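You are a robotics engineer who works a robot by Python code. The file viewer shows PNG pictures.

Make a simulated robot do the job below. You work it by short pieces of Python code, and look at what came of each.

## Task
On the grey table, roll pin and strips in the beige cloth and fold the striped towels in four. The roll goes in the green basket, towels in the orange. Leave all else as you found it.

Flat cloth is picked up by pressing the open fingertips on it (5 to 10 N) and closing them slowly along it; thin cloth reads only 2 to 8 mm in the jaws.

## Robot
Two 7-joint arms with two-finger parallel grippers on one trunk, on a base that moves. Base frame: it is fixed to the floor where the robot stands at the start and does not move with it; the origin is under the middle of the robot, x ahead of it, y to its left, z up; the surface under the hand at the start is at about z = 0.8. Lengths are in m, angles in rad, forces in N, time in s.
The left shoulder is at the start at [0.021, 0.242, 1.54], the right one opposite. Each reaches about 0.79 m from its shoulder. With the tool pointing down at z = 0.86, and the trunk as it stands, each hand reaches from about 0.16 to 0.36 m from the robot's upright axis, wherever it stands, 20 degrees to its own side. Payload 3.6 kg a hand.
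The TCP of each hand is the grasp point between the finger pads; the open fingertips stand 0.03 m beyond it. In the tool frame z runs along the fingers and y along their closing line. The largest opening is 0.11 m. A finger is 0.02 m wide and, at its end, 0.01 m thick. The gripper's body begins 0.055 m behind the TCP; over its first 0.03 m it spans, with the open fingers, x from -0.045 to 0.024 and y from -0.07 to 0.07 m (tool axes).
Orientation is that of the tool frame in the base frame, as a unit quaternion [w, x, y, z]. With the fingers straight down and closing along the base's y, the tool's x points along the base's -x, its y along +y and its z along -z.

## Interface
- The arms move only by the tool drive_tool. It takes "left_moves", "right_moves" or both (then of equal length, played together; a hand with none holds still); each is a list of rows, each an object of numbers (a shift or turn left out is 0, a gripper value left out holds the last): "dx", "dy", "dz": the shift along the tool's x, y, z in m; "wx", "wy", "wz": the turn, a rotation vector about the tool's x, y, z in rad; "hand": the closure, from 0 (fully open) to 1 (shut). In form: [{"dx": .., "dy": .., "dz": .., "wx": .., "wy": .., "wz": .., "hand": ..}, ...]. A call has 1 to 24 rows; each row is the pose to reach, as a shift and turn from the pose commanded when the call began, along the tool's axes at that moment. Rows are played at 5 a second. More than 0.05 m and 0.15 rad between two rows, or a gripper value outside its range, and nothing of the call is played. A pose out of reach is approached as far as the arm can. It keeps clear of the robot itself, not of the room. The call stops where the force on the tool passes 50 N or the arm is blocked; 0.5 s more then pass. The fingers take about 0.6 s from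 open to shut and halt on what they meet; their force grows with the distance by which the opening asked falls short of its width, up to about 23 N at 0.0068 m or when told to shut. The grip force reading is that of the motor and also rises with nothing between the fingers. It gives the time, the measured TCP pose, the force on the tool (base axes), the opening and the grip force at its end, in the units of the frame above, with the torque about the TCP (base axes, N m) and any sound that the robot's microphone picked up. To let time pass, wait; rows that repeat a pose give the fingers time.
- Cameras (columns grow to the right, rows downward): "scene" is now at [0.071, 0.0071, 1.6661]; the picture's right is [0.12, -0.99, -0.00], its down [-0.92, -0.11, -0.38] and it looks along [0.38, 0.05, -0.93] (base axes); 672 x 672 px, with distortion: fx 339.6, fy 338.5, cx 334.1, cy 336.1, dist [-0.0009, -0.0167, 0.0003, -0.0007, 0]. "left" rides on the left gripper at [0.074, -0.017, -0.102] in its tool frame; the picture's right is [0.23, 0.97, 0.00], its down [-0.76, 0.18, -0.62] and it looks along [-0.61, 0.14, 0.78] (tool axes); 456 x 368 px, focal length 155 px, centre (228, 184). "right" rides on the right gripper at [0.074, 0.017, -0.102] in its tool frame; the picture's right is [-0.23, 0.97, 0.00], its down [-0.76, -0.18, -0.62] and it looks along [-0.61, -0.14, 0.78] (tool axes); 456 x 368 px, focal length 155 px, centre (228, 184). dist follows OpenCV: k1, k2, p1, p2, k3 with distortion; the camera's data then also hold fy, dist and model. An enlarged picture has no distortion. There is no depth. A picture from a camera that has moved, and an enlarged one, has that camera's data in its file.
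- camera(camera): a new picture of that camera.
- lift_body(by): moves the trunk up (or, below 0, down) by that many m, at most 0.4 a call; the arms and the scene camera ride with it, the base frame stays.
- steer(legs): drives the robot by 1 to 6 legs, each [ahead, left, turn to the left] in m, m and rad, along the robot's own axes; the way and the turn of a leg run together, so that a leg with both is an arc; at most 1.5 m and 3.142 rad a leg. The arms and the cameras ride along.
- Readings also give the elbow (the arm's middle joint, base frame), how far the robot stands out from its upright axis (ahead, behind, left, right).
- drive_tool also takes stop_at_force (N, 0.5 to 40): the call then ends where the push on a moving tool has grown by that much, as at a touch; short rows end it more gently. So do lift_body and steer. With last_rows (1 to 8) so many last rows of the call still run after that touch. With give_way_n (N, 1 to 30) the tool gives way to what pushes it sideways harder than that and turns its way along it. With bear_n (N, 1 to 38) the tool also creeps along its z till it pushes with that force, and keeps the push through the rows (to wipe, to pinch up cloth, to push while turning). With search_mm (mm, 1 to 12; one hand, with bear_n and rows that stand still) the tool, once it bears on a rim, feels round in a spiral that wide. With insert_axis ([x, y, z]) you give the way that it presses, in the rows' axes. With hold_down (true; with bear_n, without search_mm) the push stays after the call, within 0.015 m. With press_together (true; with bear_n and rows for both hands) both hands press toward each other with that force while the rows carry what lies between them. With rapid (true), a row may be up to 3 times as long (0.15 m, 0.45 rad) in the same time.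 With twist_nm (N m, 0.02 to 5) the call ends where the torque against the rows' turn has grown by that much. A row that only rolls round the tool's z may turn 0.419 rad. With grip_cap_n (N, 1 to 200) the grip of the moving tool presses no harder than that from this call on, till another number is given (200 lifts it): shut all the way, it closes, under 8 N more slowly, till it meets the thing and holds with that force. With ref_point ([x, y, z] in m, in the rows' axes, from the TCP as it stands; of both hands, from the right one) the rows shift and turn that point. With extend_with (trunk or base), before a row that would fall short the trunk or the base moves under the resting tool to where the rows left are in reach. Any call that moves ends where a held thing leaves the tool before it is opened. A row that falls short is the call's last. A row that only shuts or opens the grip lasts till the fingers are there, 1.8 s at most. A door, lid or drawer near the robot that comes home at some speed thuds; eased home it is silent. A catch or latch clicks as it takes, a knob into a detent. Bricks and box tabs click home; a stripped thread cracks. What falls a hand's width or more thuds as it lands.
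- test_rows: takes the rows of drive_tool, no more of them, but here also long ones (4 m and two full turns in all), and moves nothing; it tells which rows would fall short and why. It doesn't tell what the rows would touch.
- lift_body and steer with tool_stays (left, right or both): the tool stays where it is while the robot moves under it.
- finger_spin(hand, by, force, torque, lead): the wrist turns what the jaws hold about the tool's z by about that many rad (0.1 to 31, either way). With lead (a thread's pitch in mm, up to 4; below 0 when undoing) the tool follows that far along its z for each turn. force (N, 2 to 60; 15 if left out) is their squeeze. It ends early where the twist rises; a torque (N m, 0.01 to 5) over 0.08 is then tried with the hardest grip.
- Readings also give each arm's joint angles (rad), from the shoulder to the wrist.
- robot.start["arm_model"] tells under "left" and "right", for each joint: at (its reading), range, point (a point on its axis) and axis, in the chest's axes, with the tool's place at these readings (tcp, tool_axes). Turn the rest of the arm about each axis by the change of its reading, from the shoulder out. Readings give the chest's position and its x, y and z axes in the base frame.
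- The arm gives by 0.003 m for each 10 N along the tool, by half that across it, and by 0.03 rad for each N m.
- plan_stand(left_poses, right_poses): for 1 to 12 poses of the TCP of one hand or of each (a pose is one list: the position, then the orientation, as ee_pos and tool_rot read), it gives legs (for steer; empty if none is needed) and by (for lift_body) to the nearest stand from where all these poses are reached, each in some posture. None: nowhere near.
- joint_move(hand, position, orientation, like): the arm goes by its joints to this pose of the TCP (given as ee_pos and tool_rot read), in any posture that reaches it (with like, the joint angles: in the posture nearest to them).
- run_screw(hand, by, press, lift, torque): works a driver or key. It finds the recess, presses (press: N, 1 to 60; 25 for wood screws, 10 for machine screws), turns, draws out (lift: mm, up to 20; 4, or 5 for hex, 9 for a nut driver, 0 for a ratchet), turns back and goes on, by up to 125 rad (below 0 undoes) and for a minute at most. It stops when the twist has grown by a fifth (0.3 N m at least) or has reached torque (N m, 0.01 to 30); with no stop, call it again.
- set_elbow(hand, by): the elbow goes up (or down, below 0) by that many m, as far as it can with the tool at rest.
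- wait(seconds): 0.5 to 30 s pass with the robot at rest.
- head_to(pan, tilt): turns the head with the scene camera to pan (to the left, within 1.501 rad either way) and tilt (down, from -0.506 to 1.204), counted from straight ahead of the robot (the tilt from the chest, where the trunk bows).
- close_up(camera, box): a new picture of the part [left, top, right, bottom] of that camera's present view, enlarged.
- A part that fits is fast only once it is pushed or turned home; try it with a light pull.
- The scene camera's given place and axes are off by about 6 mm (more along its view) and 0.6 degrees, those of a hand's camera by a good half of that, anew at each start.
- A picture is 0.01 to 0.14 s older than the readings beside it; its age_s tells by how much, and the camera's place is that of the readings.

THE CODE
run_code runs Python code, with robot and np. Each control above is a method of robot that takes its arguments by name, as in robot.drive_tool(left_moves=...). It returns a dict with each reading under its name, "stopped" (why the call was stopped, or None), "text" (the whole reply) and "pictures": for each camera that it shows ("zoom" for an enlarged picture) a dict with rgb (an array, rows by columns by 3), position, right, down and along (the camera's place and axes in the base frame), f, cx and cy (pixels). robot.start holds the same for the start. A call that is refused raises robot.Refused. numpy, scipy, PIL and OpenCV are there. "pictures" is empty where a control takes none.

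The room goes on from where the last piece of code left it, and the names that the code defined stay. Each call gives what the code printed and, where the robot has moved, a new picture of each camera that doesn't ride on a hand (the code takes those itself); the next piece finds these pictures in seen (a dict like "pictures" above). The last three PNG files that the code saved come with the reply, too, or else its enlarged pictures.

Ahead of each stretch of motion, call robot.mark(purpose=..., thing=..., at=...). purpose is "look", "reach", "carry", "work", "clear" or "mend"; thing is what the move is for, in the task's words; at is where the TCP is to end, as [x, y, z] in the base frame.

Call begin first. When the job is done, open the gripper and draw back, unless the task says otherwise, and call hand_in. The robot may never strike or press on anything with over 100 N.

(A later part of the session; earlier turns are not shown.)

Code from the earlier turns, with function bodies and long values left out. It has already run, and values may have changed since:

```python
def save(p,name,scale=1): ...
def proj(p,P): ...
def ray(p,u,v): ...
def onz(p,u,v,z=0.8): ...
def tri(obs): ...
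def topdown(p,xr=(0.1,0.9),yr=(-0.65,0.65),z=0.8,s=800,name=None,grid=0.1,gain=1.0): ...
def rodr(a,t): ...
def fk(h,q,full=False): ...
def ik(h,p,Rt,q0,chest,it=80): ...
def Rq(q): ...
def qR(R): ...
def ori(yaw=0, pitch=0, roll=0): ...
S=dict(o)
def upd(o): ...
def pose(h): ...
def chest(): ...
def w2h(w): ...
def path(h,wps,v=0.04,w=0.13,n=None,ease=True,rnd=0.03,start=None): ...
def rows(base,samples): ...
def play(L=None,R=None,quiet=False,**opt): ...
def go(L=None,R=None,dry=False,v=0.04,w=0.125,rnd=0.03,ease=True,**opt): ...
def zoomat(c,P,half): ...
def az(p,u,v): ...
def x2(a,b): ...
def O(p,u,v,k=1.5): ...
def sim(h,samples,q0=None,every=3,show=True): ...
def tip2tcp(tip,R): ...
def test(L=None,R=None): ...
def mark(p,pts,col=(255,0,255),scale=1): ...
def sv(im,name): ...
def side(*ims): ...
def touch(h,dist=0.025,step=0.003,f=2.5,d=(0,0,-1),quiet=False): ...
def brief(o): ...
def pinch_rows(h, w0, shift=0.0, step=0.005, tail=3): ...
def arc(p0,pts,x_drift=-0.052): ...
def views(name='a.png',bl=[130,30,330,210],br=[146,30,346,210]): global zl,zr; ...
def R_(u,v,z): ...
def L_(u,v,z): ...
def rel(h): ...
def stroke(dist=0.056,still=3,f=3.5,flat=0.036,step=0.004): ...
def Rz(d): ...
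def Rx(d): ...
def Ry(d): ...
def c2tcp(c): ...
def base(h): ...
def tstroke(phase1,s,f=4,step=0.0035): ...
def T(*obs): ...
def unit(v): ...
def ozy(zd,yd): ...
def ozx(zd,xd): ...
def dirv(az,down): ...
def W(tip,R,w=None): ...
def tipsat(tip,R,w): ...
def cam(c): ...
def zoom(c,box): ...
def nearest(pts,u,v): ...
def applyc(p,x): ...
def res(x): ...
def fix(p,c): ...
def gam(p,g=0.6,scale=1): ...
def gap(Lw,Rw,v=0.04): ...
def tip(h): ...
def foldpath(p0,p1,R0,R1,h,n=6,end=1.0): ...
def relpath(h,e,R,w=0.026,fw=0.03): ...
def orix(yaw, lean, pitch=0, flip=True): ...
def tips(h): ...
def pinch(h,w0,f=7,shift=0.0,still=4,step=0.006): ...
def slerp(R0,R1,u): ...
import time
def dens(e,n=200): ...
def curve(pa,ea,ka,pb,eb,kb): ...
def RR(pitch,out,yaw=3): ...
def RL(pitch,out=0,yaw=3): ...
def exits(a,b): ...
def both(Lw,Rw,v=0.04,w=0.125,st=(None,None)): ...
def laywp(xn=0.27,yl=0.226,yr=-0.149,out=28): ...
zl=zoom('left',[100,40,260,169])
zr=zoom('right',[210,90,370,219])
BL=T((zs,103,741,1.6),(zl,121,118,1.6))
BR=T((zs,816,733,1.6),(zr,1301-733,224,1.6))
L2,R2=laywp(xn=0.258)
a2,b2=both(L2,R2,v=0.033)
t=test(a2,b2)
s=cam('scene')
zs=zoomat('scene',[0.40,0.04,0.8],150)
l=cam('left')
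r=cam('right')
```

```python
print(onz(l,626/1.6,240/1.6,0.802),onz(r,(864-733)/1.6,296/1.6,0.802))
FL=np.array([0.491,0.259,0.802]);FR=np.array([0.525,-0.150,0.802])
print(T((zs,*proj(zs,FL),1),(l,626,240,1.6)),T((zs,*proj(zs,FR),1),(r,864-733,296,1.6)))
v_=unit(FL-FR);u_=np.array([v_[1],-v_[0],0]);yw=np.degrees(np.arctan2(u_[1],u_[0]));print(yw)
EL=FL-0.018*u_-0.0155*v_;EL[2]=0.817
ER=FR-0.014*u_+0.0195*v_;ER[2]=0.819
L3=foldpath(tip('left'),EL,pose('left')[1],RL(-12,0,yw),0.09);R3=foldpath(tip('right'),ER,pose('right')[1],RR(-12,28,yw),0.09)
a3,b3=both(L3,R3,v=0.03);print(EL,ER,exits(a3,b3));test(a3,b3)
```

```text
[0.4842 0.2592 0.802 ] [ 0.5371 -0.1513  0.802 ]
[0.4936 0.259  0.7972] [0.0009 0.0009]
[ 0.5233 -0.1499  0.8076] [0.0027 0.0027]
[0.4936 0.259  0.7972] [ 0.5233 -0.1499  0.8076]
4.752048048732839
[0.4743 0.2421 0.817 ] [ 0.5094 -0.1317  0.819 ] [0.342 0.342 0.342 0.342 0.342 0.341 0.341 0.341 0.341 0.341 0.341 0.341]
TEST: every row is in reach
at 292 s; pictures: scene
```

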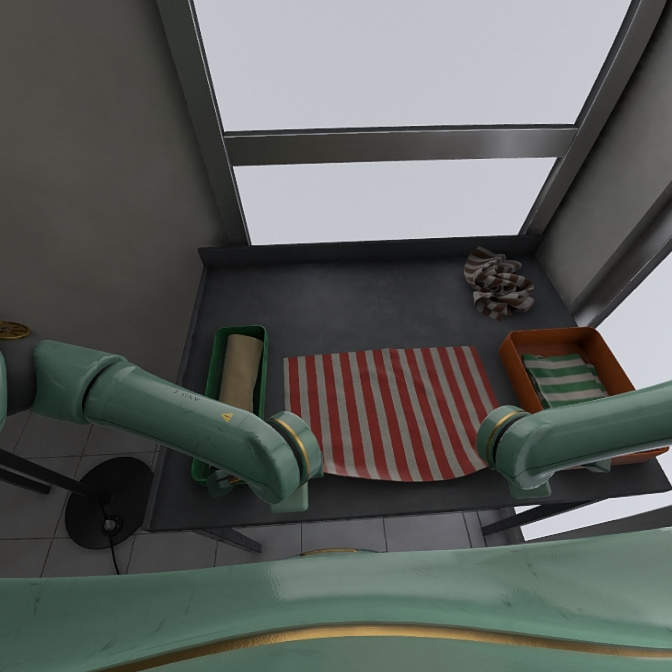

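```python
robot.mark(purpose='work',thing='red striped towel (first fold)',at=L3[-1][0].tolist())
play(a3,b3)
zs=zoomat('scene',[0.40,0.04,0.8],150)
sv(topdown(zs,(0.25,0.62),(-0.25,0.33),z=0.802,s=1800,gain=1.4,grid=0.05),'a.png')
zl=zoom('left',[130,70,330,231]);zr=zoom('right',[126,70,326,231]);sv(side(mark(zl,[FL],scale=1.7),mark(zr,[FR],scale=1.7)),'b.png')
```

```text
t=295.4 stop=None
 l p=[0.4808, 0.2429, 0.8466] F=[-0.1, -0.1, 0.0] w=0.0019 gf=23.4 q=[1.23, 0.09, -1.62, 0.87, 1.94, -1.65, -0.26] el=[0.31, 0.41, 1.13]
 r p=[0.5132, -0.1157, 0.8459] F=[-0.2, -0.1, 0.0] w=0.0019 gf=23.3 q=[1.25, 0.43, -1.72, 1.02, 1.74, -1.91, -0.3] el=[0.33, -0.17, 1.14]
 !! stops so far: 1
at 295 s; pictures: scene, a.png, b.png
```

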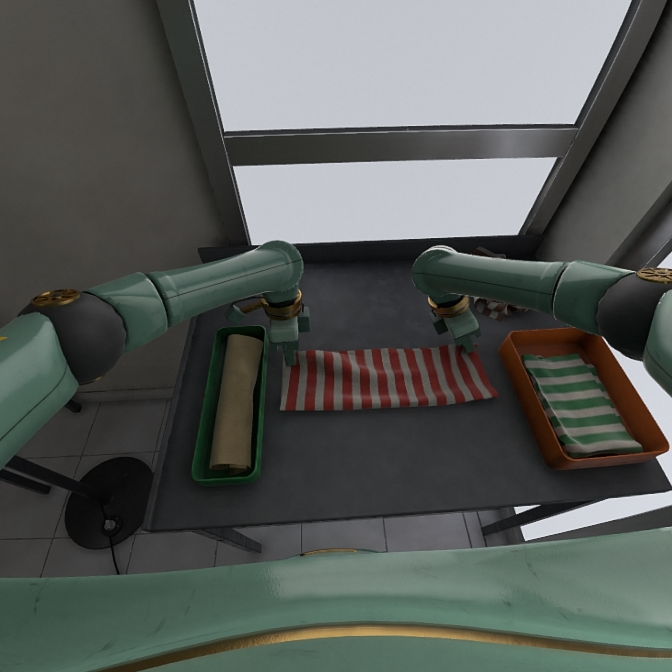

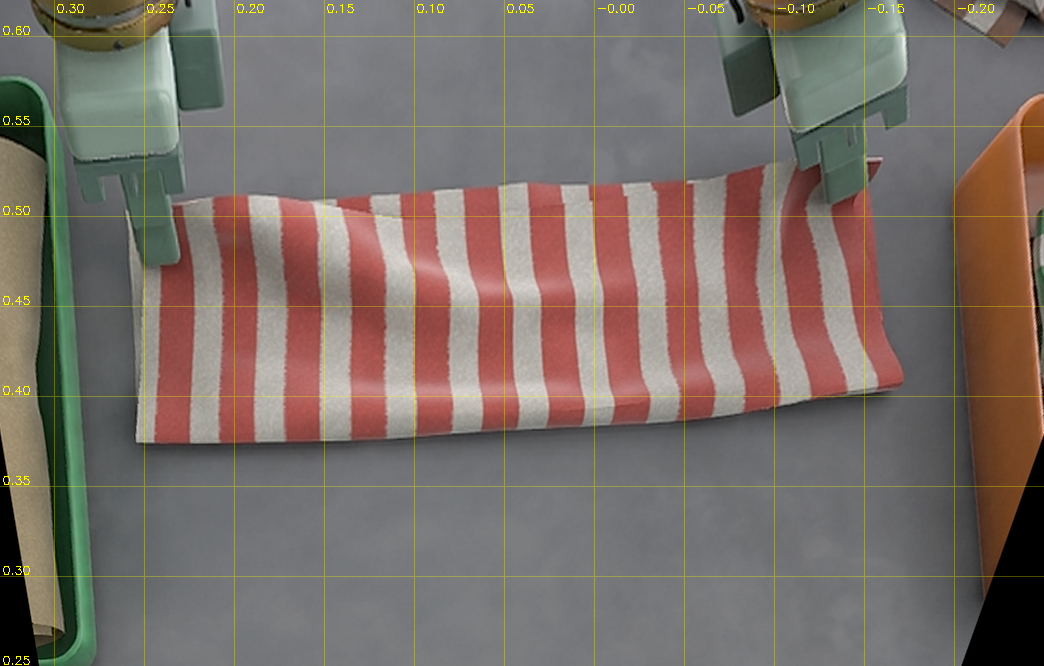

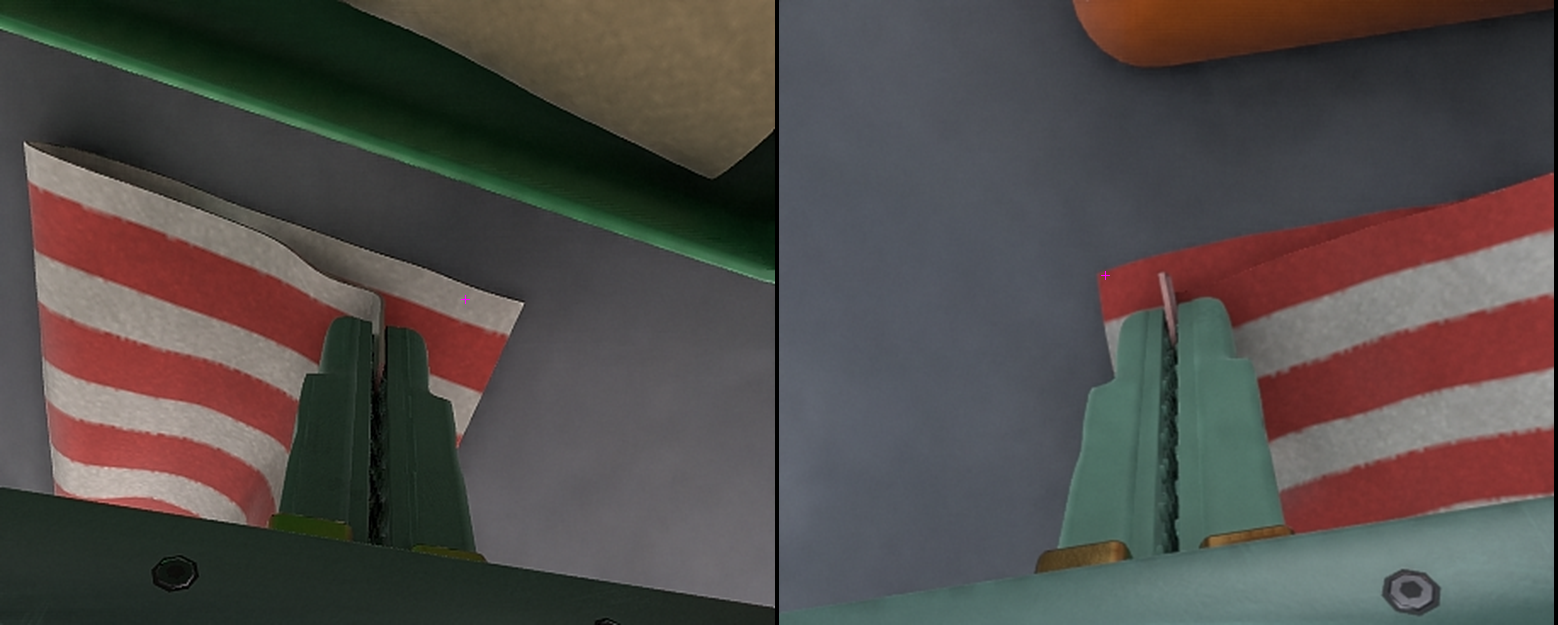

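```python
print(onz(zl,524/1.7,302/1.7,0.802),onz(zl,25/1.7,143/1.7,0.808),onz(zr,(1098-779)/1.7,268/1.7,0.802))
print(tip('left'),tip('right'))
zs1=zoomat('scene',[0.46,0.24,0.81],35);zs2=zoomat('scene',[0.48,-0.13,0.81],35)
sv(side(gam(zs1,0.7,1.1),gam(zs2,0.7,1.1)),'a.png')
```

```text
[0.505  0.2639 0.802 ] [0.3765 0.2566 0.808 ] [ 0.5265 -0.152   0.802 ]
[0.4746 0.2424 0.8172] [ 0.5091 -0.1304  0.8201]
at 295 s; pictures: a.png
```

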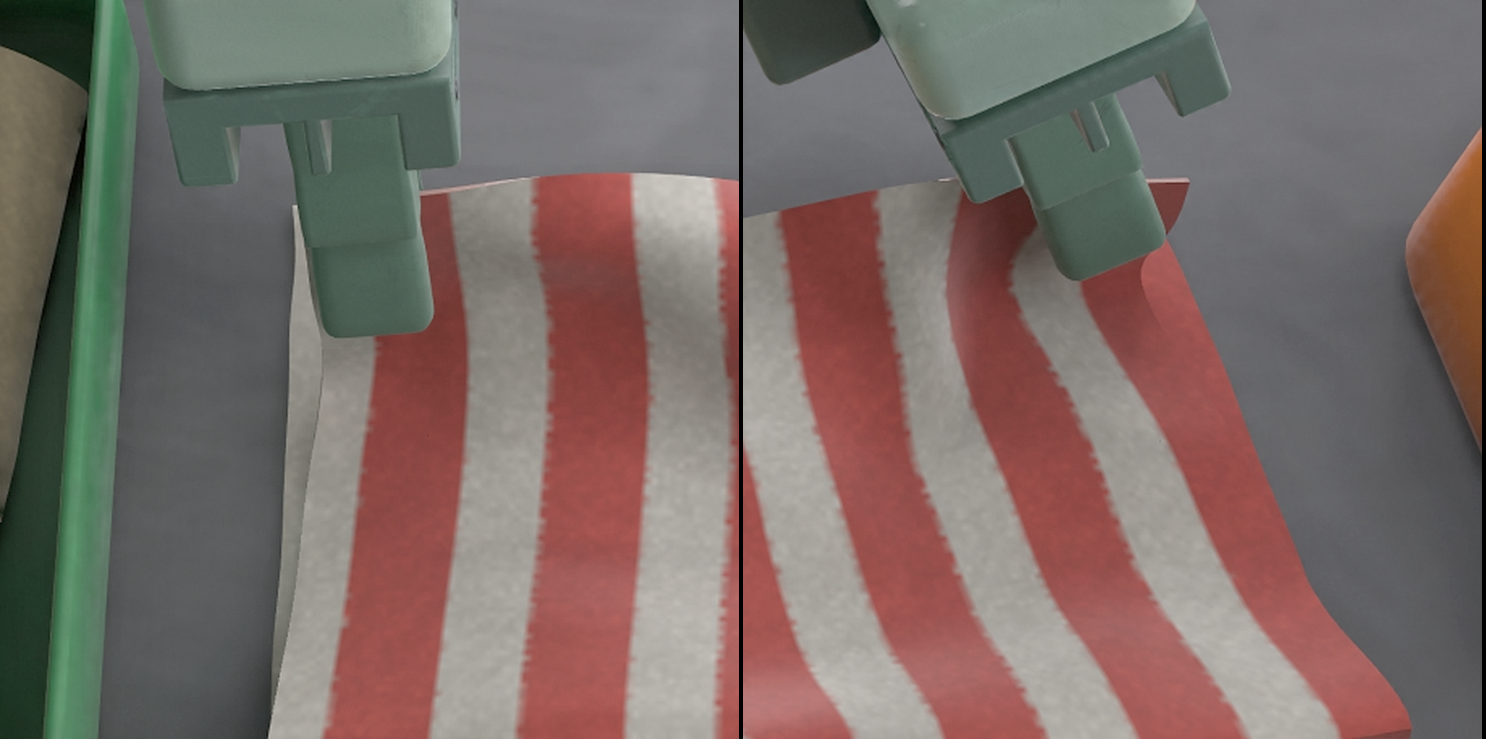

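```python
EL2=EL+np.array([0.010,0.004,0])
Rp=orix(yw,30)
M0=np.array([0.45,0.05,0.802])
Lw=[W(EL2,RL(-10,0,yw))];Rw=[W(ER,RR(-12,28,yw))]
Lo=[W(EL2,RL(-10,0,yw),0.026)];Ro=[W(ER,RR(-12,28,yw),0.026)]
Ls=[W(EL2+0.022*u_+[0,0,0.002],RL(-3,0,yw),0.026),W(EL2+0.03*u_+[0,0,0.05],RL(5,0,yw),0.026)]
Rs=[W(ER+0.02*u_+[0,0,0.002],RR(-7,28,yw),0.026),W(ER+0.028*u_+[0,0,0.05],RR(0,26,yw),0.026)]
a1=path('left',Lw,n=2);b1=path('right',Rw,n=2)
a2=path('left',Lo,n=3,start=a1[-1]);b2=path('right',Ro,n=3,start=b1[-1])
a3,b3=both(Ls,Rs,v=0.018,st=(a2[-1],b2[-1]))
a4,b4=both([W([0.45,0.27,0.98],RL(25,0,yw),0.04)],[W([0.48,-0.03,0.90],slerp(RR(0,26,yw),Rp,0.6),0.05),W(M0+[-0.02,0,0.05],Rp,0.06)],st=(a3[-1],b3[-1]))
A=a1+a2+a3;B=b1+b2+b3
print(len(A),len(a4));t=test((A+a4)[:24],(B+b4)[:24])
ql,_=sim('left',A+a4,every=4);qr,_=sim('right',B+b4,every=4)
```

```text
10 15
TEST: every row is in reach
l 0 [0.485 0.245 0.847] el [0.31 0.41 1.14] q [ 1.23  0.09 -1.62  0.86  1.93 -1.64 -0.28] err 0.0001
l 4 [0.49  0.246 0.847] el [0.31 0.41 1.14] q [ 1.23  0.09 -1.62  0.86  1.91 -1.62 -0.29] err 0.0001
l 8 [0.511 0.248 0.887] el [0.31 0.45 1.16] q [ 1.32  0.21 -1.66  1.16  1.72 -1.51 -0.11] err 0.0000
l 12 [0.498 0.252 0.917] el [0.31 0.48 1.18] q [ 1.38  0.3  -1.69  1.4   1.64 -1.51  0.06] err 0.0000
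l 16 [0.476 0.258 0.95 ] el [0.31 0.51 1.2 ] q [ 1.45  0.4  -1.72  1.65  1.56 -1.55  0.25] err 0.0003
l 20 [0.454 0.264 0.982] el [0.3  0.53 1.22] q [ 1.51  0.47 -1.74  1.87  1.5  -1.62  0.43] err 0.0002
l 24 [0.437 0.269 1.007] el [0.3  0.54 1.23] q [ 1.56  0.51 -1.75  2.01  1.47 -1.69  0.56] err 0.0000
r 0 [ 0.513 -0.116  0.845] el [ 0.33 -0.17  1.14] q [ 1.24  0.43 -1.72  1.01  1.74 -1.91 -0.31] err 0.0000
r 4 [ 0.514 -0.117  0.845] el [ 0.33 -0.17  1.14] q [ 1.24  0.43 -1.72  1.01  1.74 -1.9  -0.31] err 0.0000
r 8 [ 0.535 -0.116  0.886] el [ 0.33 -0.2   1.17] q [ 1.32  0.54 -1.71  1.22  1.65 -1.85 -0.2 ] err 0.0000
r 12 [ 0.515 -0.088  0.905] el [ 0.32 -0.23  1.18] q [ 1.35  0.61 -1.73  1.52  1.54 -1.85 -0.25] err 0.0000
r 16 [ 0.482 -0.042  0.92 ] el [ 0.32 -0.24  1.18] q [ 1.35  0.66 -1.76  1.82  1.36 -1.82 -0.45] err 0.0000
r 20 [0.445 0.008 0.905] el [ 0.31 -0.24  1.17] q [ 1.3   0.65 -1.82  1.99  1.11 -1.69 -0.73] err 0.0000
r 24 [0.415 0.049 0.878] el [ 0.31 -0.23  1.15] q [ 1.25  0.61 -1.9   2.02  0.89 -1.51 -0.99] err 0.0002
at 295 s; pictures: scene
```

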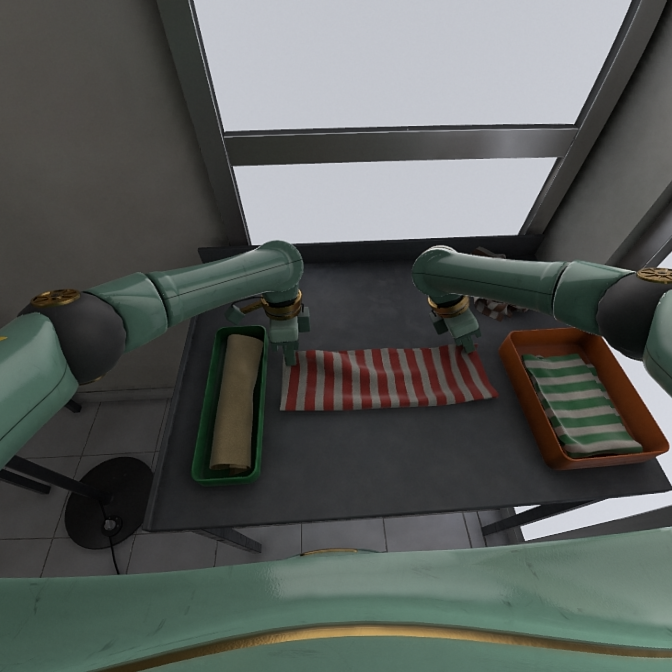

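```python
robot.mark(purpose='clear',thing='red striped towel (first fold)',at=A[-1][0].tolist())
play(A,B)
zs=zoomat('scene',[0.40,0.04,0.8],150)
sv(topdown(zs,(0.25,0.62),(-0.25,0.33),z=0.804,s=1800,gain=1.4,grid=0.05),'a.png')
zl=zoom('left',[130,70,330,231]);zr=zoom('right',[126,70,326,231]);sv(side(mark(zl,[],scale=1.7),mark(zr,[],scale=1.7)),'b.png')
```

```text
t=298.3 stop=None
 l p=[0.5112, 0.2483, 0.8972] F=[-0.1, -0.3, 0.4] w=0.0259 gf=0.1 q=[1.35, 0.23, -1.68, 1.22, 1.7, -1.5, -0.07] el=[0.31, 0.46, 1.17]
 r p=[0.5368, -0.1182, 0.896] F=[-0.1, -0.1, 0.0] w=0.0259 gf=0.1 q=[1.33, 0.56, -1.69, 1.26, 1.65, -1.86, -0.18] el=[0.33, -0.21, 1.17]
 !! stops so far: 1
at 298 s; pictures: scene, a.png, b.png
```

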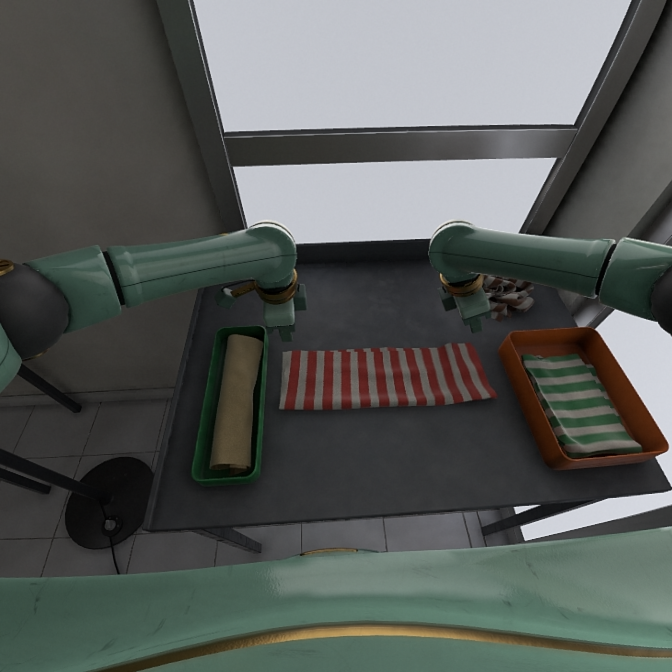

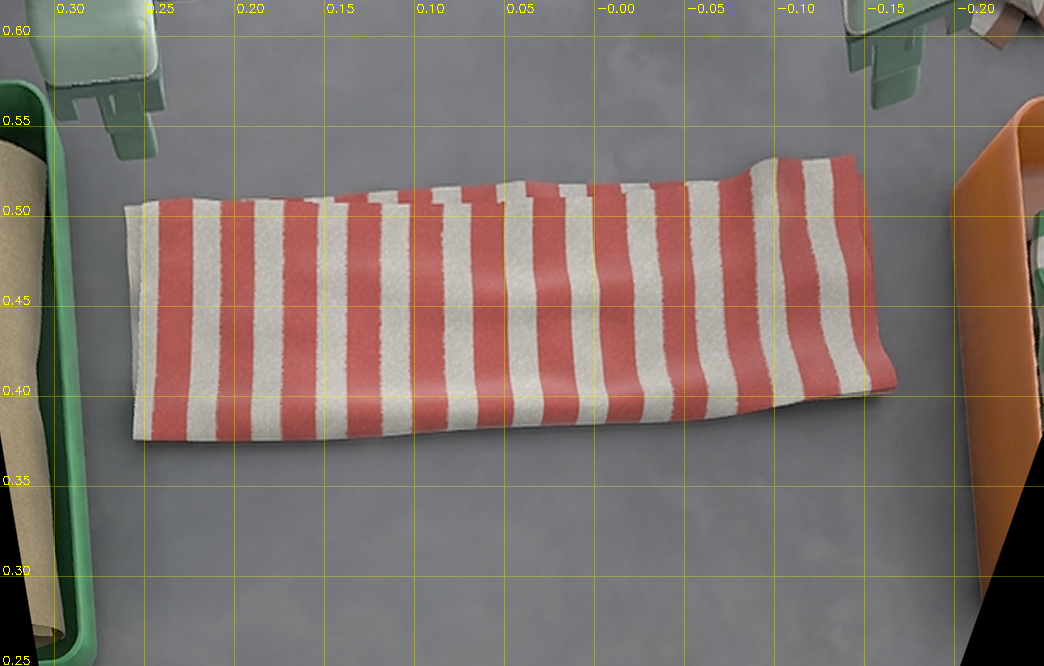

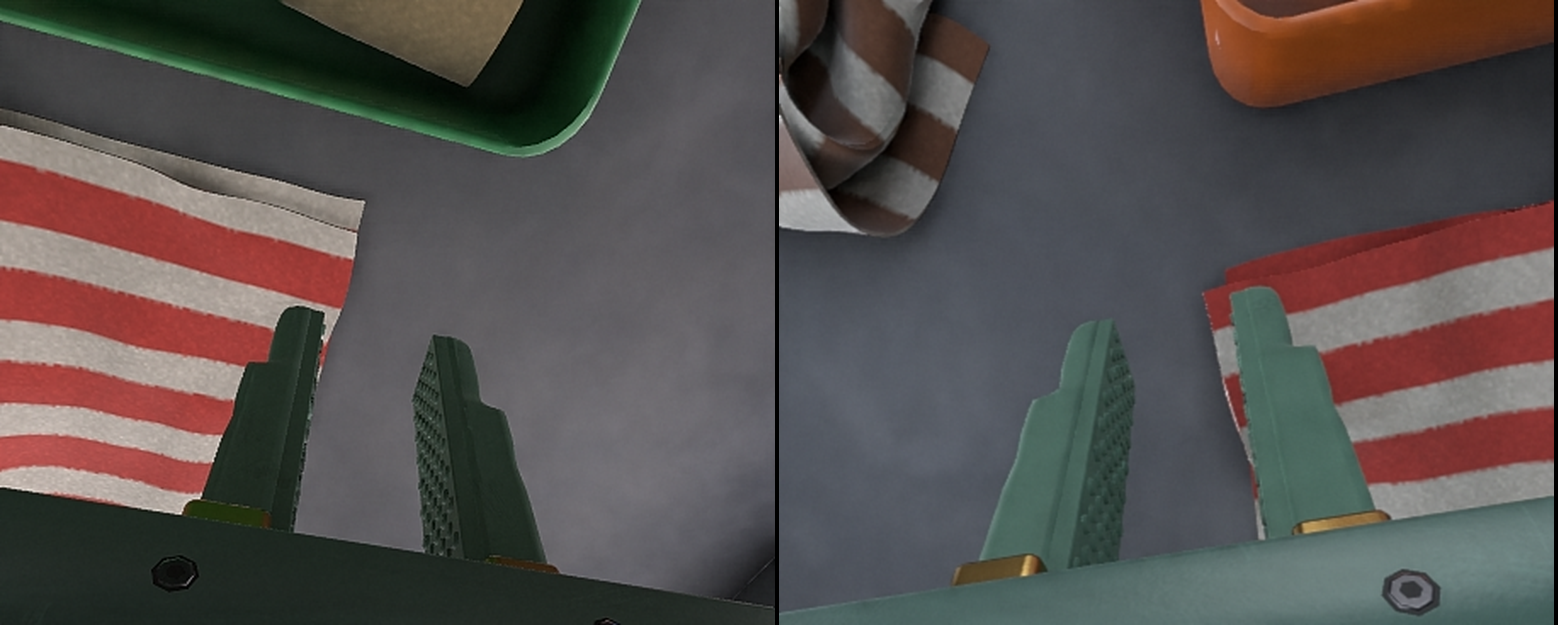

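```python
Rp=orix(4,30);M0=np.array([0.449,0.049,0.803])
Lw=[W([0.45,0.27,0.98],RL(25,0,yw),0.04)];Rw=[W([0.48,-0.03,0.895],slerp(RR(0,26,yw),Rp,0.6),0.05),W(M0+[0,0,0.004]-0.03*Rp[:,2],Rp,0.06)]
robot.mark(purpose='reach',thing='red striped towel (middle)',at=Rw[-1][0].tolist())
go(L=Lw,R=Rw)
zr=zoom('right',[146,70,346,231])
Mt=M0+[0,0,0.005]
pts=[M0,M0+[0.03,0.002,0],M0+[-0.03,-0.002,0]]+tipsat(Mt,Rp,0.06)
r=cam('right')
sv(side(mark(r,pts,scale=2),mark(zr,pts,scale=1.8)),'a.png')
```

```text
t=301.9 stop=None
 l p=[0.4378, 0.2686, 1.0074] F=[0.4, -0.3, 0.2] w=0.0389 gf=0.1 q=[1.56, 0.51, -1.75, 2.01, 1.47, -1.69, 0.56] el=[0.3, 0.54, 1.23]
 r p=[0.4197, 0.0479, 0.8591] F=[-0.9, -0.6, 0.5] w=0.0608 gf=0.1 q=[1.23, 0.59, -1.92, 1.95, 0.85, -1.46, -0.99] el=[0.31, -0.22, 1.14]
 !! stops so far: 1
at 302 s; pictures: scene, a.png
```

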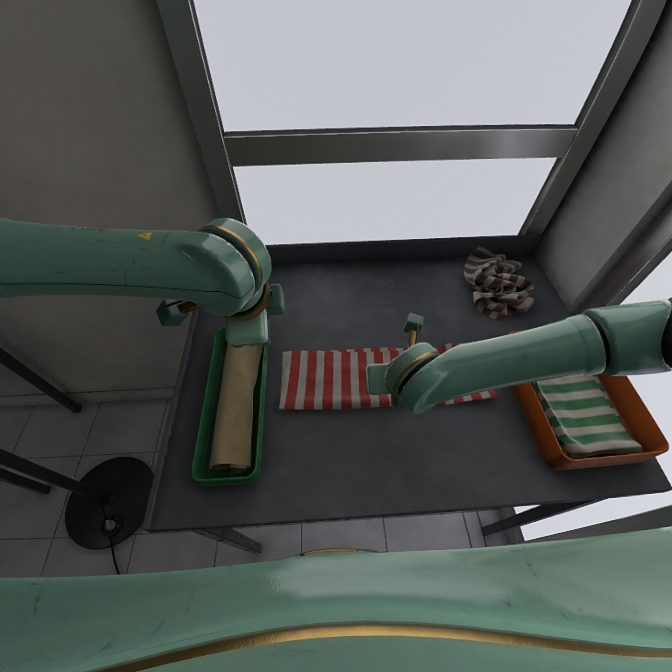

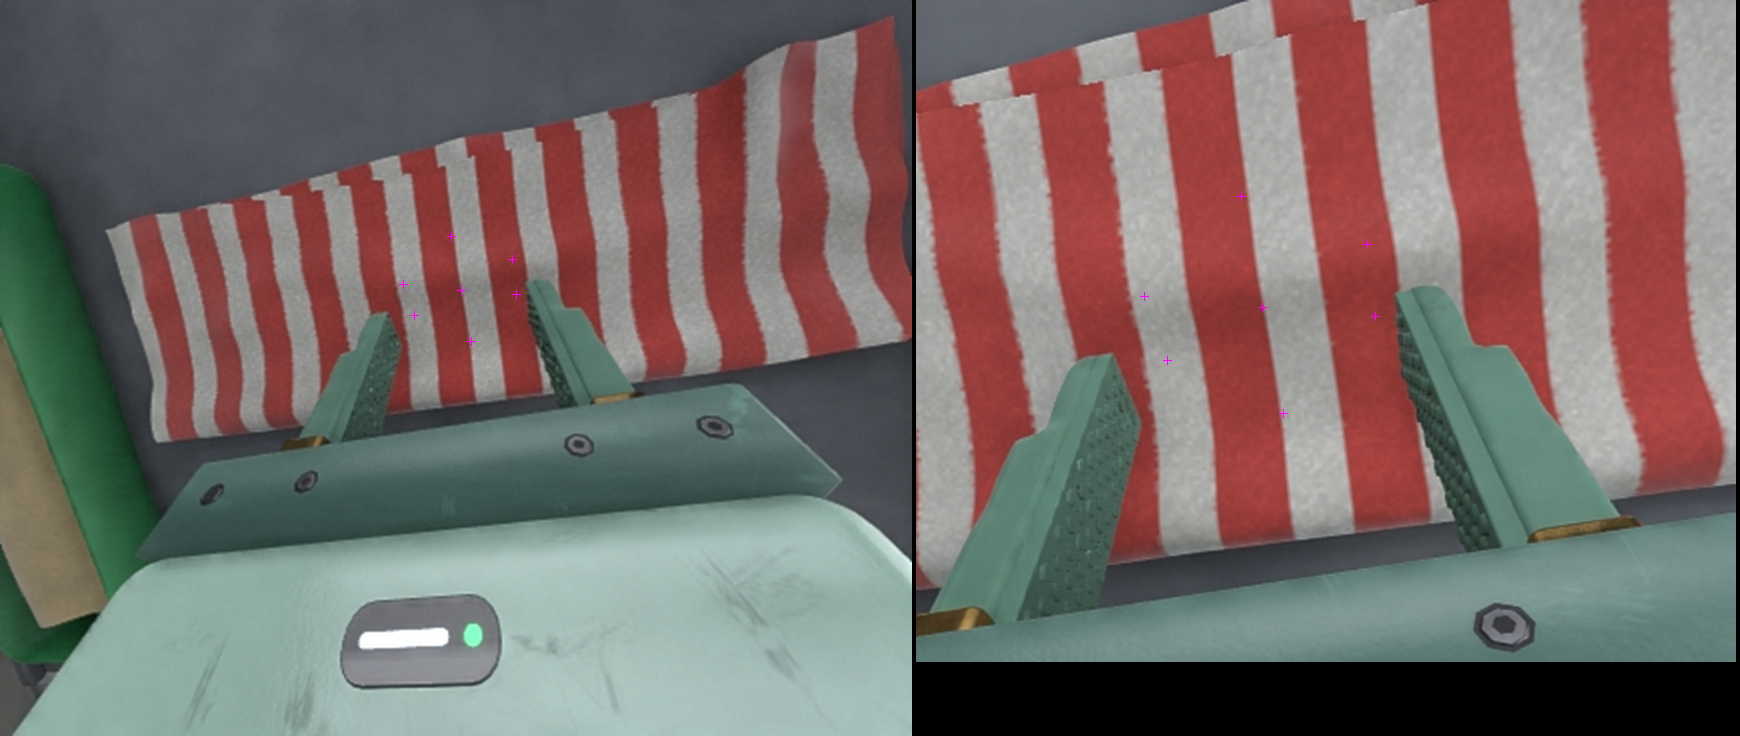

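```python
Mt=np.array([0.456,0.0535,0.8135])
robot.mark(purpose='reach',thing='red striped towel (middle)',at=tip2tcp(Mt,Rp).tolist())
go(R=[W(Mt,Rp,0.06)],v=0.02,quiet=True)
touch('right',0.012,0.002,2.5)
zr0=zoom('right',[166,90,326,219])
pinch('right',0.06,f=8.5,step=0.0075)
zr=zoom('right',[166,90,326,219]);r=cam('right')
sv(side(mark(zr0,[],scale=1.6),mark(zr,[],scale=1.6)),'a.png');sv(mark(r,[],scale=2.2),'b.png')
```

```text
t=304.4 stop=stopped in row 5 (right hand): the force on the tool changed by as much as was asked; the commanded pose now lies on the row's line, as far along as the tool got
 l p=[0.4376, 0.2686, 1.0074] F=[0.1, -0.4, 0.2] w=0.0389 gf=0.1 q=[1.56, 0.51, -1.75, 2.01, 1.47, -1.69, 0.56] el=[0.3, 0.54, 1.23]
 r p=[0.4415, 0.0527, 0.8338] F=[-0.8, -0.8, 0.9] w=0.0578 gf=0.1 q=[1.2, 0.54, -1.92, 1.8, 0.81, -1.35, -1.05] el=[0.31, -0.21, 1.13]
 !! stops so far: 1
 !! stopped in row 5 (right hand): the force on the tool changed by as much as was asked; the commanded pose now lies on the row's line, as far along as the tool got
press [0.4411 0.053  0.8333] [-1.0, -0.6, 7.7]
t=312.7 stop=None
 l p=[0.4373, 0.2685, 1.0076] F=[0.1, -0.2, 0.2] w=0.0389 gf=0.1 q=[1.56, 0.51, -1.75, 2.01, 1.47, -1.69, 0.56] el=[0.3, 0.54, 1.23]
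 r p=[0.4415, 0.053, 0.8332] F=[-2.1, -1.8, 8.9] w=0.0070 gf=3.9 q=[1.2, 0.54, -1.92, 1.8, 0.81, -1.35, -1.06] el=[0.31, -0.21, 1.13]
 !! stops so far: 1
at 313 s; pictures: scene, a.png, b.png
```

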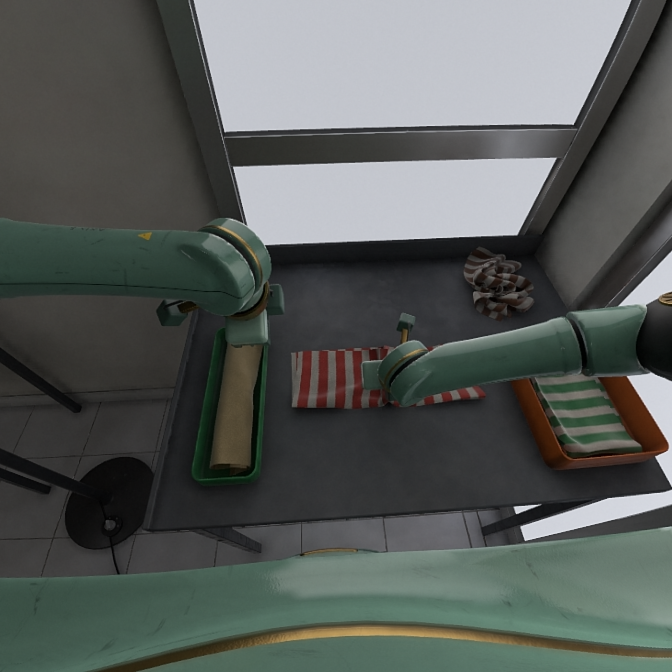

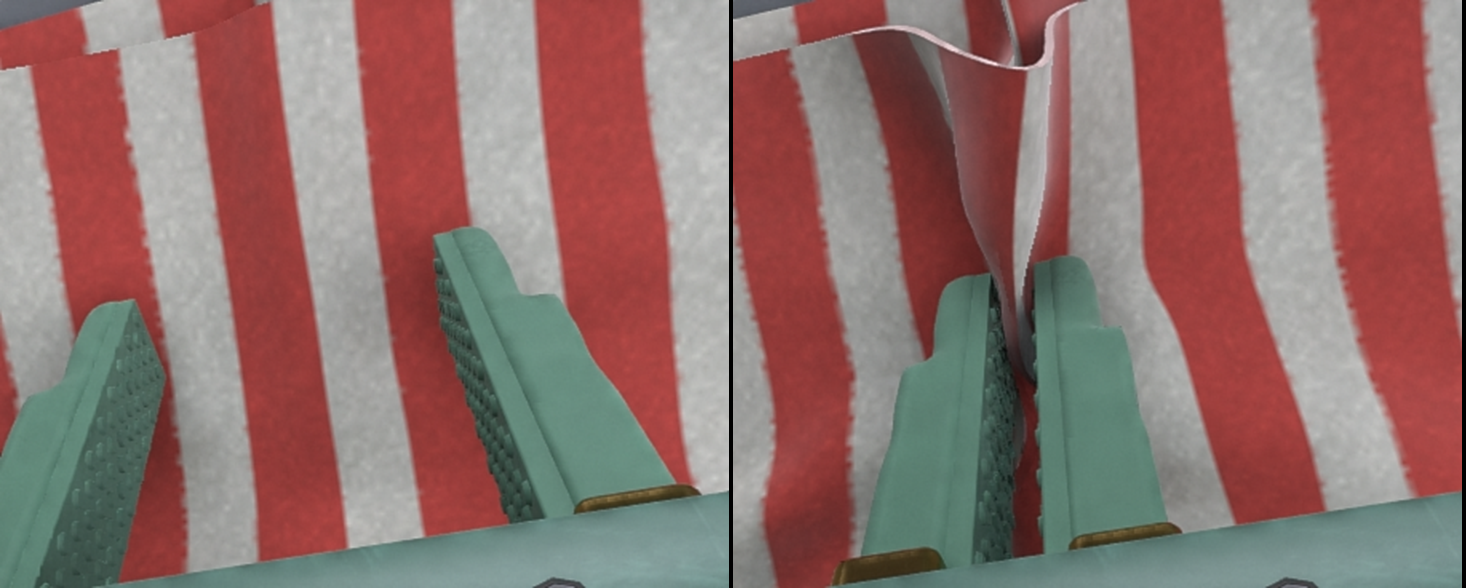

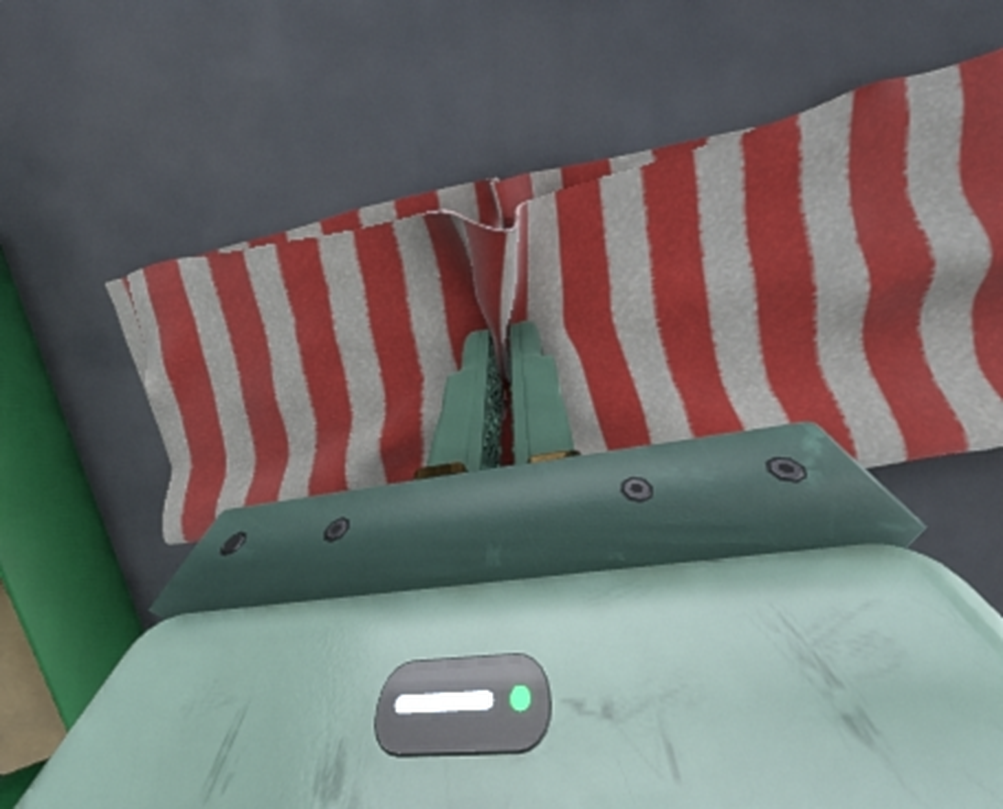

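```python
t0=tip('right');Rb=orix(-86,30,42)
robot.mark(purpose='work',thing='red striped towel (second fold)',at=tip2tcp([0.47,0.03,1.04],Rp).tolist())
p,R=pose('right')
play(R=[(p+[0,0,0.002],R,1.0),(p+[0,0,0.005],R,1.0),(p+[0,0,0.012],R,1.0)],grip_cap_n=200)
if S['right_grip_width']<0.006 and S['right_grip_width']>0.002:
    go(R=[W(t0+[0,0,0.15],Rp),W([0.47,0.02,1.05],slerp(Rp,Rb,0.25))],v=0.035)
zs=zoomat('scene',[0.46,0.03,0.95],90);l=cam('left')
sv(side(gam(zs,0.7,1.2),gam(l,0.7,2)),'a.png')
```

```text
t=313.8 stop=None
 l p=[0.4379, 0.2686, 1.0074] F=[0.2, -0.2, 0.3] w=0.0389 gf=0.0 q=[1.56, 0.51, -1.75, 2.01, 1.47, -1.69, 0.56] el=[0.3, 0.54, 1.23]
 r p=[0.4411, 0.053, 0.8424] F=[-1.1, -0.5, 0.3] w=0.0032 gf=23.2 q=[1.21, 0.55, -1.91, 1.83, 0.83, -1.37, -1.06] el=[0.31, -0.21, 1.14]
 !! stops so far: 1
t=316.1 stop=None
 l p=[0.4379, 0.2686, 1.0071] F=[0.1, -0.2, 0.2] w=0.0389 gf=0.0 q=[1.56, 0.51, -1.75, 2.01, 1.47, -1.69, 0.56] el=[0.3, 0.54, 1.23]
 r p=[0.4502, 0.0206, 1.0739] F=[-1.1, -0.8, 0.5] w=0.0030 gf=23.0 q=[1.64, 0.73, -1.72, 2.28, 1.42, -1.91, -0.52] el=[0.32, -0.26, 1.26]
 !! stops so far: 1
at 317 s; pictures: scene, a.png
```

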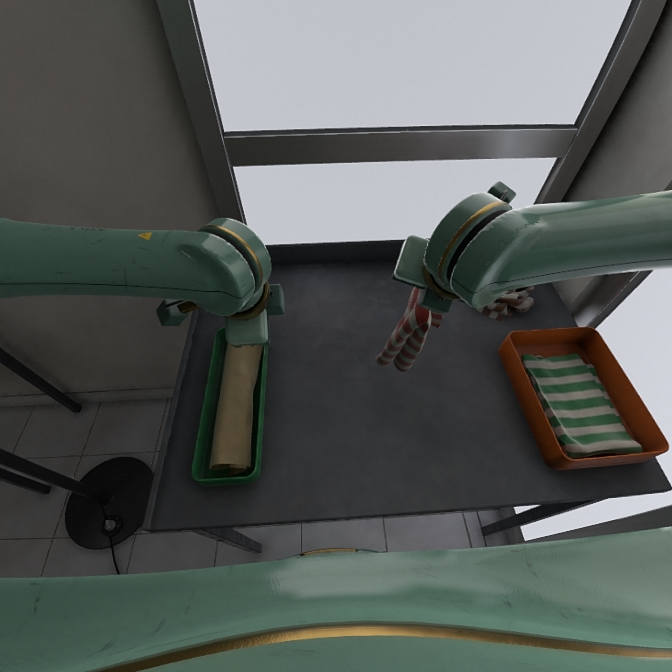

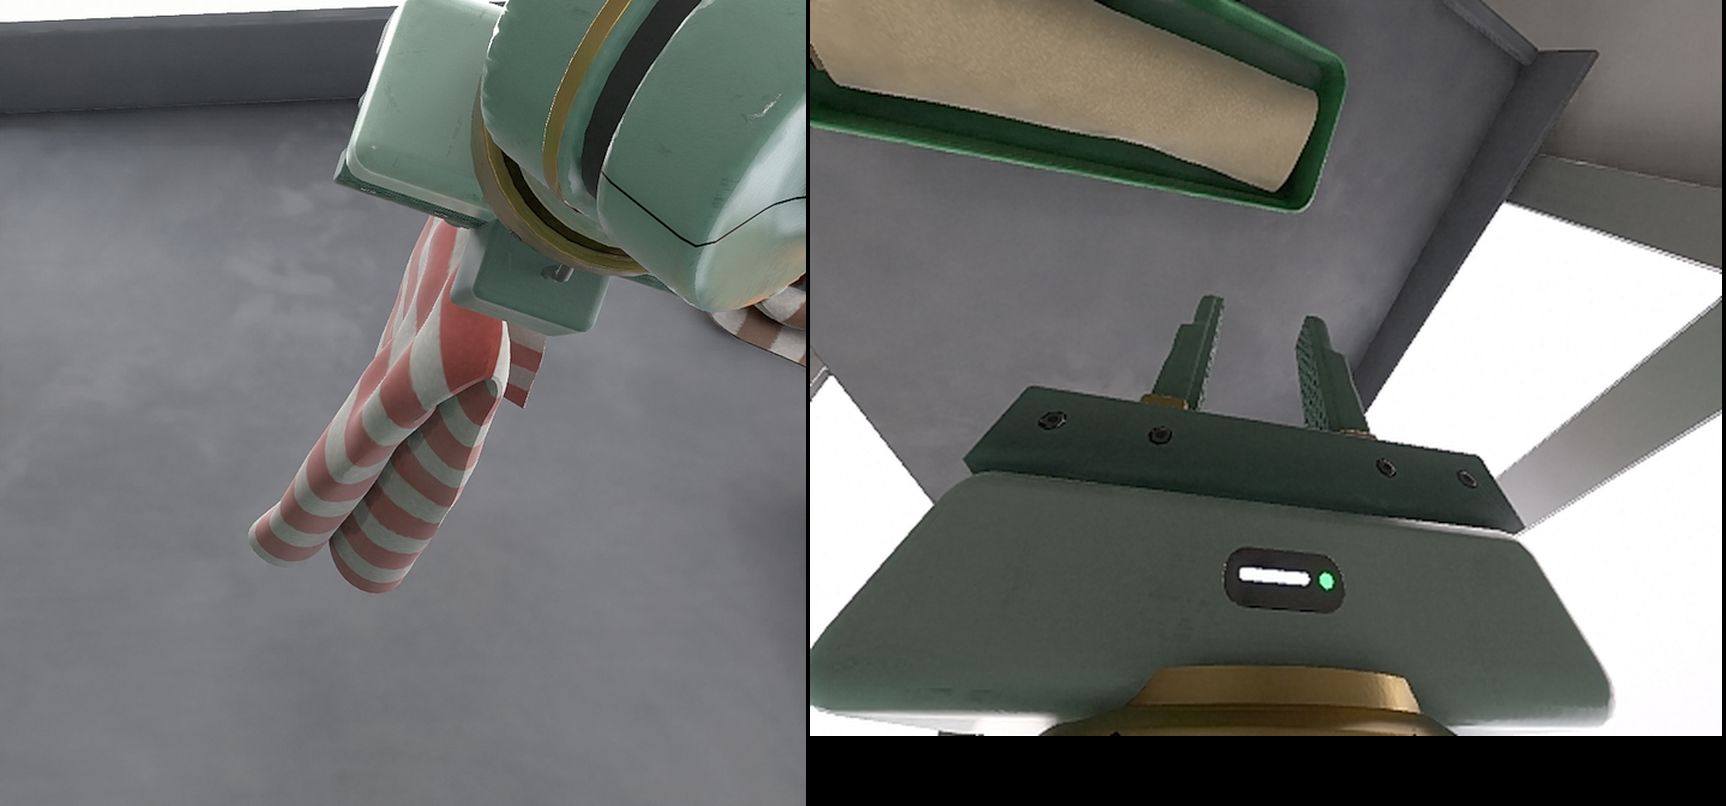

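```python
time.sleep(2)
zs=zoom('scene',[365,280,465,380]);r=cam('right');zr=zoom('right',[150,40,350,201])
sv(side(gam(zs,0.6,1.2),gam(r,0.6,2)),'a.png');sv(gam(zr,0.6,2.2),'b.png')
```

```text
at 319 s; pictures: a.png, b.png
```

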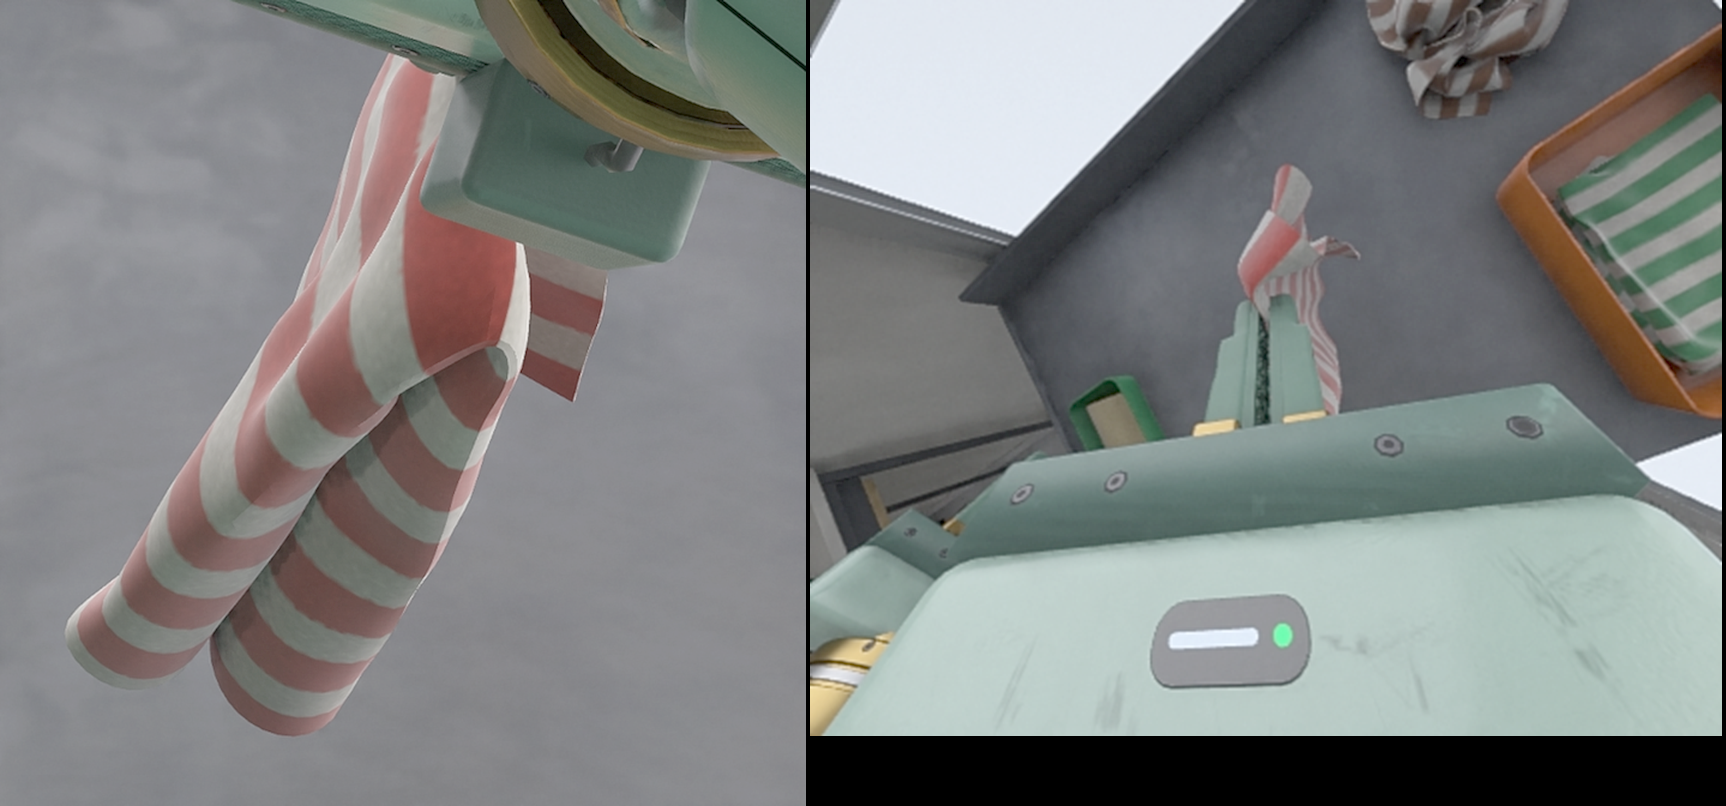

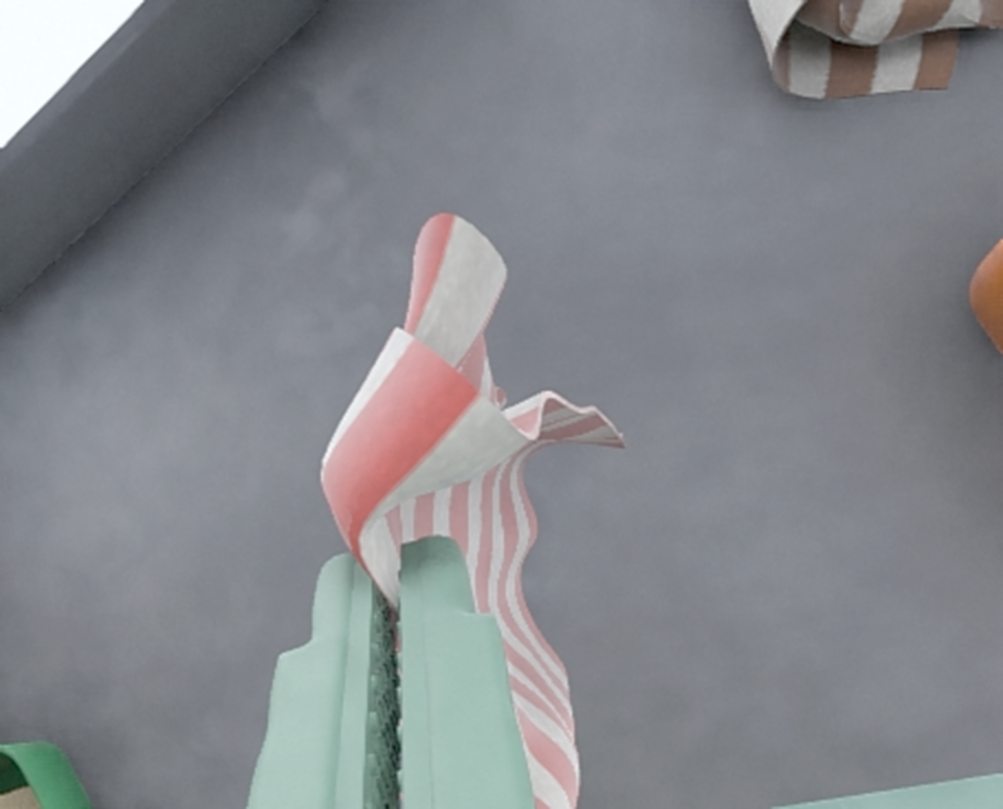

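```python
Rw=[W([0.50,-0.14,1.07],slerp(Rp,Rb,0.7)),W([0.505,-0.294,1.045],Rb)]
b=path('right',Rw,0.035,0.11);q,_=sim('right',b,every=4);t=test(None,b)
lay=[W([0.495,-0.295,1.0],orix(-86,30,40)),W([0.45,-0.298,0.975],orix(-86,30,36)),W([0.385,-0.304,0.922],orix(-86,30,30)),W([0.337,-0.308,0.865],orix(-86,30,22)),W([0.322,-0.31,0.84],orix(-86,30,20))]
sim('right',path('right',lay,0.025,start=b[-1]),q,every=3)
robot.mark(purpose='carry',thing='red striped towel',at=lay[-1][0].tolist())
if 'every row' in t: play(None,b)
time.sleep(2.5)
zs=zoomat('scene',[0.45,-0.29,0.9],95);r=cam('right')
sv(side(gam(zs,0.6,1.2),gam(r,0.6,2)),'a.png')
```

```text
r 0 [0.452 0.009 1.075] el [ 0.31 -0.26  1.26] q [ 1.64  0.76 -1.72  2.29  1.4  -1.92 -0.47] err 0.0002
r 4 [ 0.468 -0.069  1.083] el [ 0.27 -0.31  1.26] q [ 1.63  0.95 -1.73  2.32  1.3  -1.96 -0.2 ] err 0.0000
r 8 [ 0.481 -0.158  1.085] el [ 0.23 -0.35  1.25] q [ 1.59  1.14 -1.72  2.28  1.19 -1.92  0.01] err 0.0000
r 12 [ 0.486 -0.266  1.066] el [ 0.17 -0.38  1.25] q [ 1.53  1.34 -1.72  2.15  1.02 -1.73  0.12] err 0.0000
r 13 [ 0.487 -0.279  1.064] el [ 0.17 -0.38  1.25] q [ 1.52  1.35 -1.72  2.13  1.   -1.71  0.13] err 0.0003
TEST: every row is in reach
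r 0 [ 0.484 -0.279  1.05 ] el [ 0.17 -0.38  1.25] q [ 1.5   1.35 -1.74  2.12  0.97 -1.69  0.15] err 0.0003
r 3 [ 0.445 -0.282  1.   ] el [ 0.16 -0.38  1.24] q [ 1.41  1.38 -1.81  2.17  0.9  -1.67  0.2 ] err 0.0000
r 6 [ 0.389 -0.287  0.958] el [ 0.14 -0.39  1.23] q [ 1.32  1.44 -1.89  2.24  0.83 -1.66  0.25] err 0.0000
r 9 [ 0.341 -0.292  0.907] el [ 0.13 -0.39  1.23] q [ 1.22  1.43 -1.97  2.22  0.78 -1.61  0.29] err 0.0000
r 12 [ 0.312 -0.295  0.864] el [ 0.14 -0.38  1.21] q [ 1.15  1.38 -2.03  2.16  0.73 -1.56  0.32] err 0.0002
t=322.6 stop=None
 l p=[0.4378, 0.2684, 1.0072] F=[0.2, -0.1, 0.2] w=0.0389 gf=0.1 q=[1.56, 0.51, -1.75, 2.01, 1.46, -1.68, 0.56] el=[0.3, 0.54, 1.23]
 r p=[0.4867, -0.2795, 1.0637] F=[-0.9, -0.4, 0.6] w=0.0030 gf=23.0 q=[1.5, 1.35, -1.69, 2.13, 1.0, -1.71, 0.13] el=[0.17, -0.38, 1.25]
 !! stops so far: 1
at 323 s; pictures: scene, a.png
```

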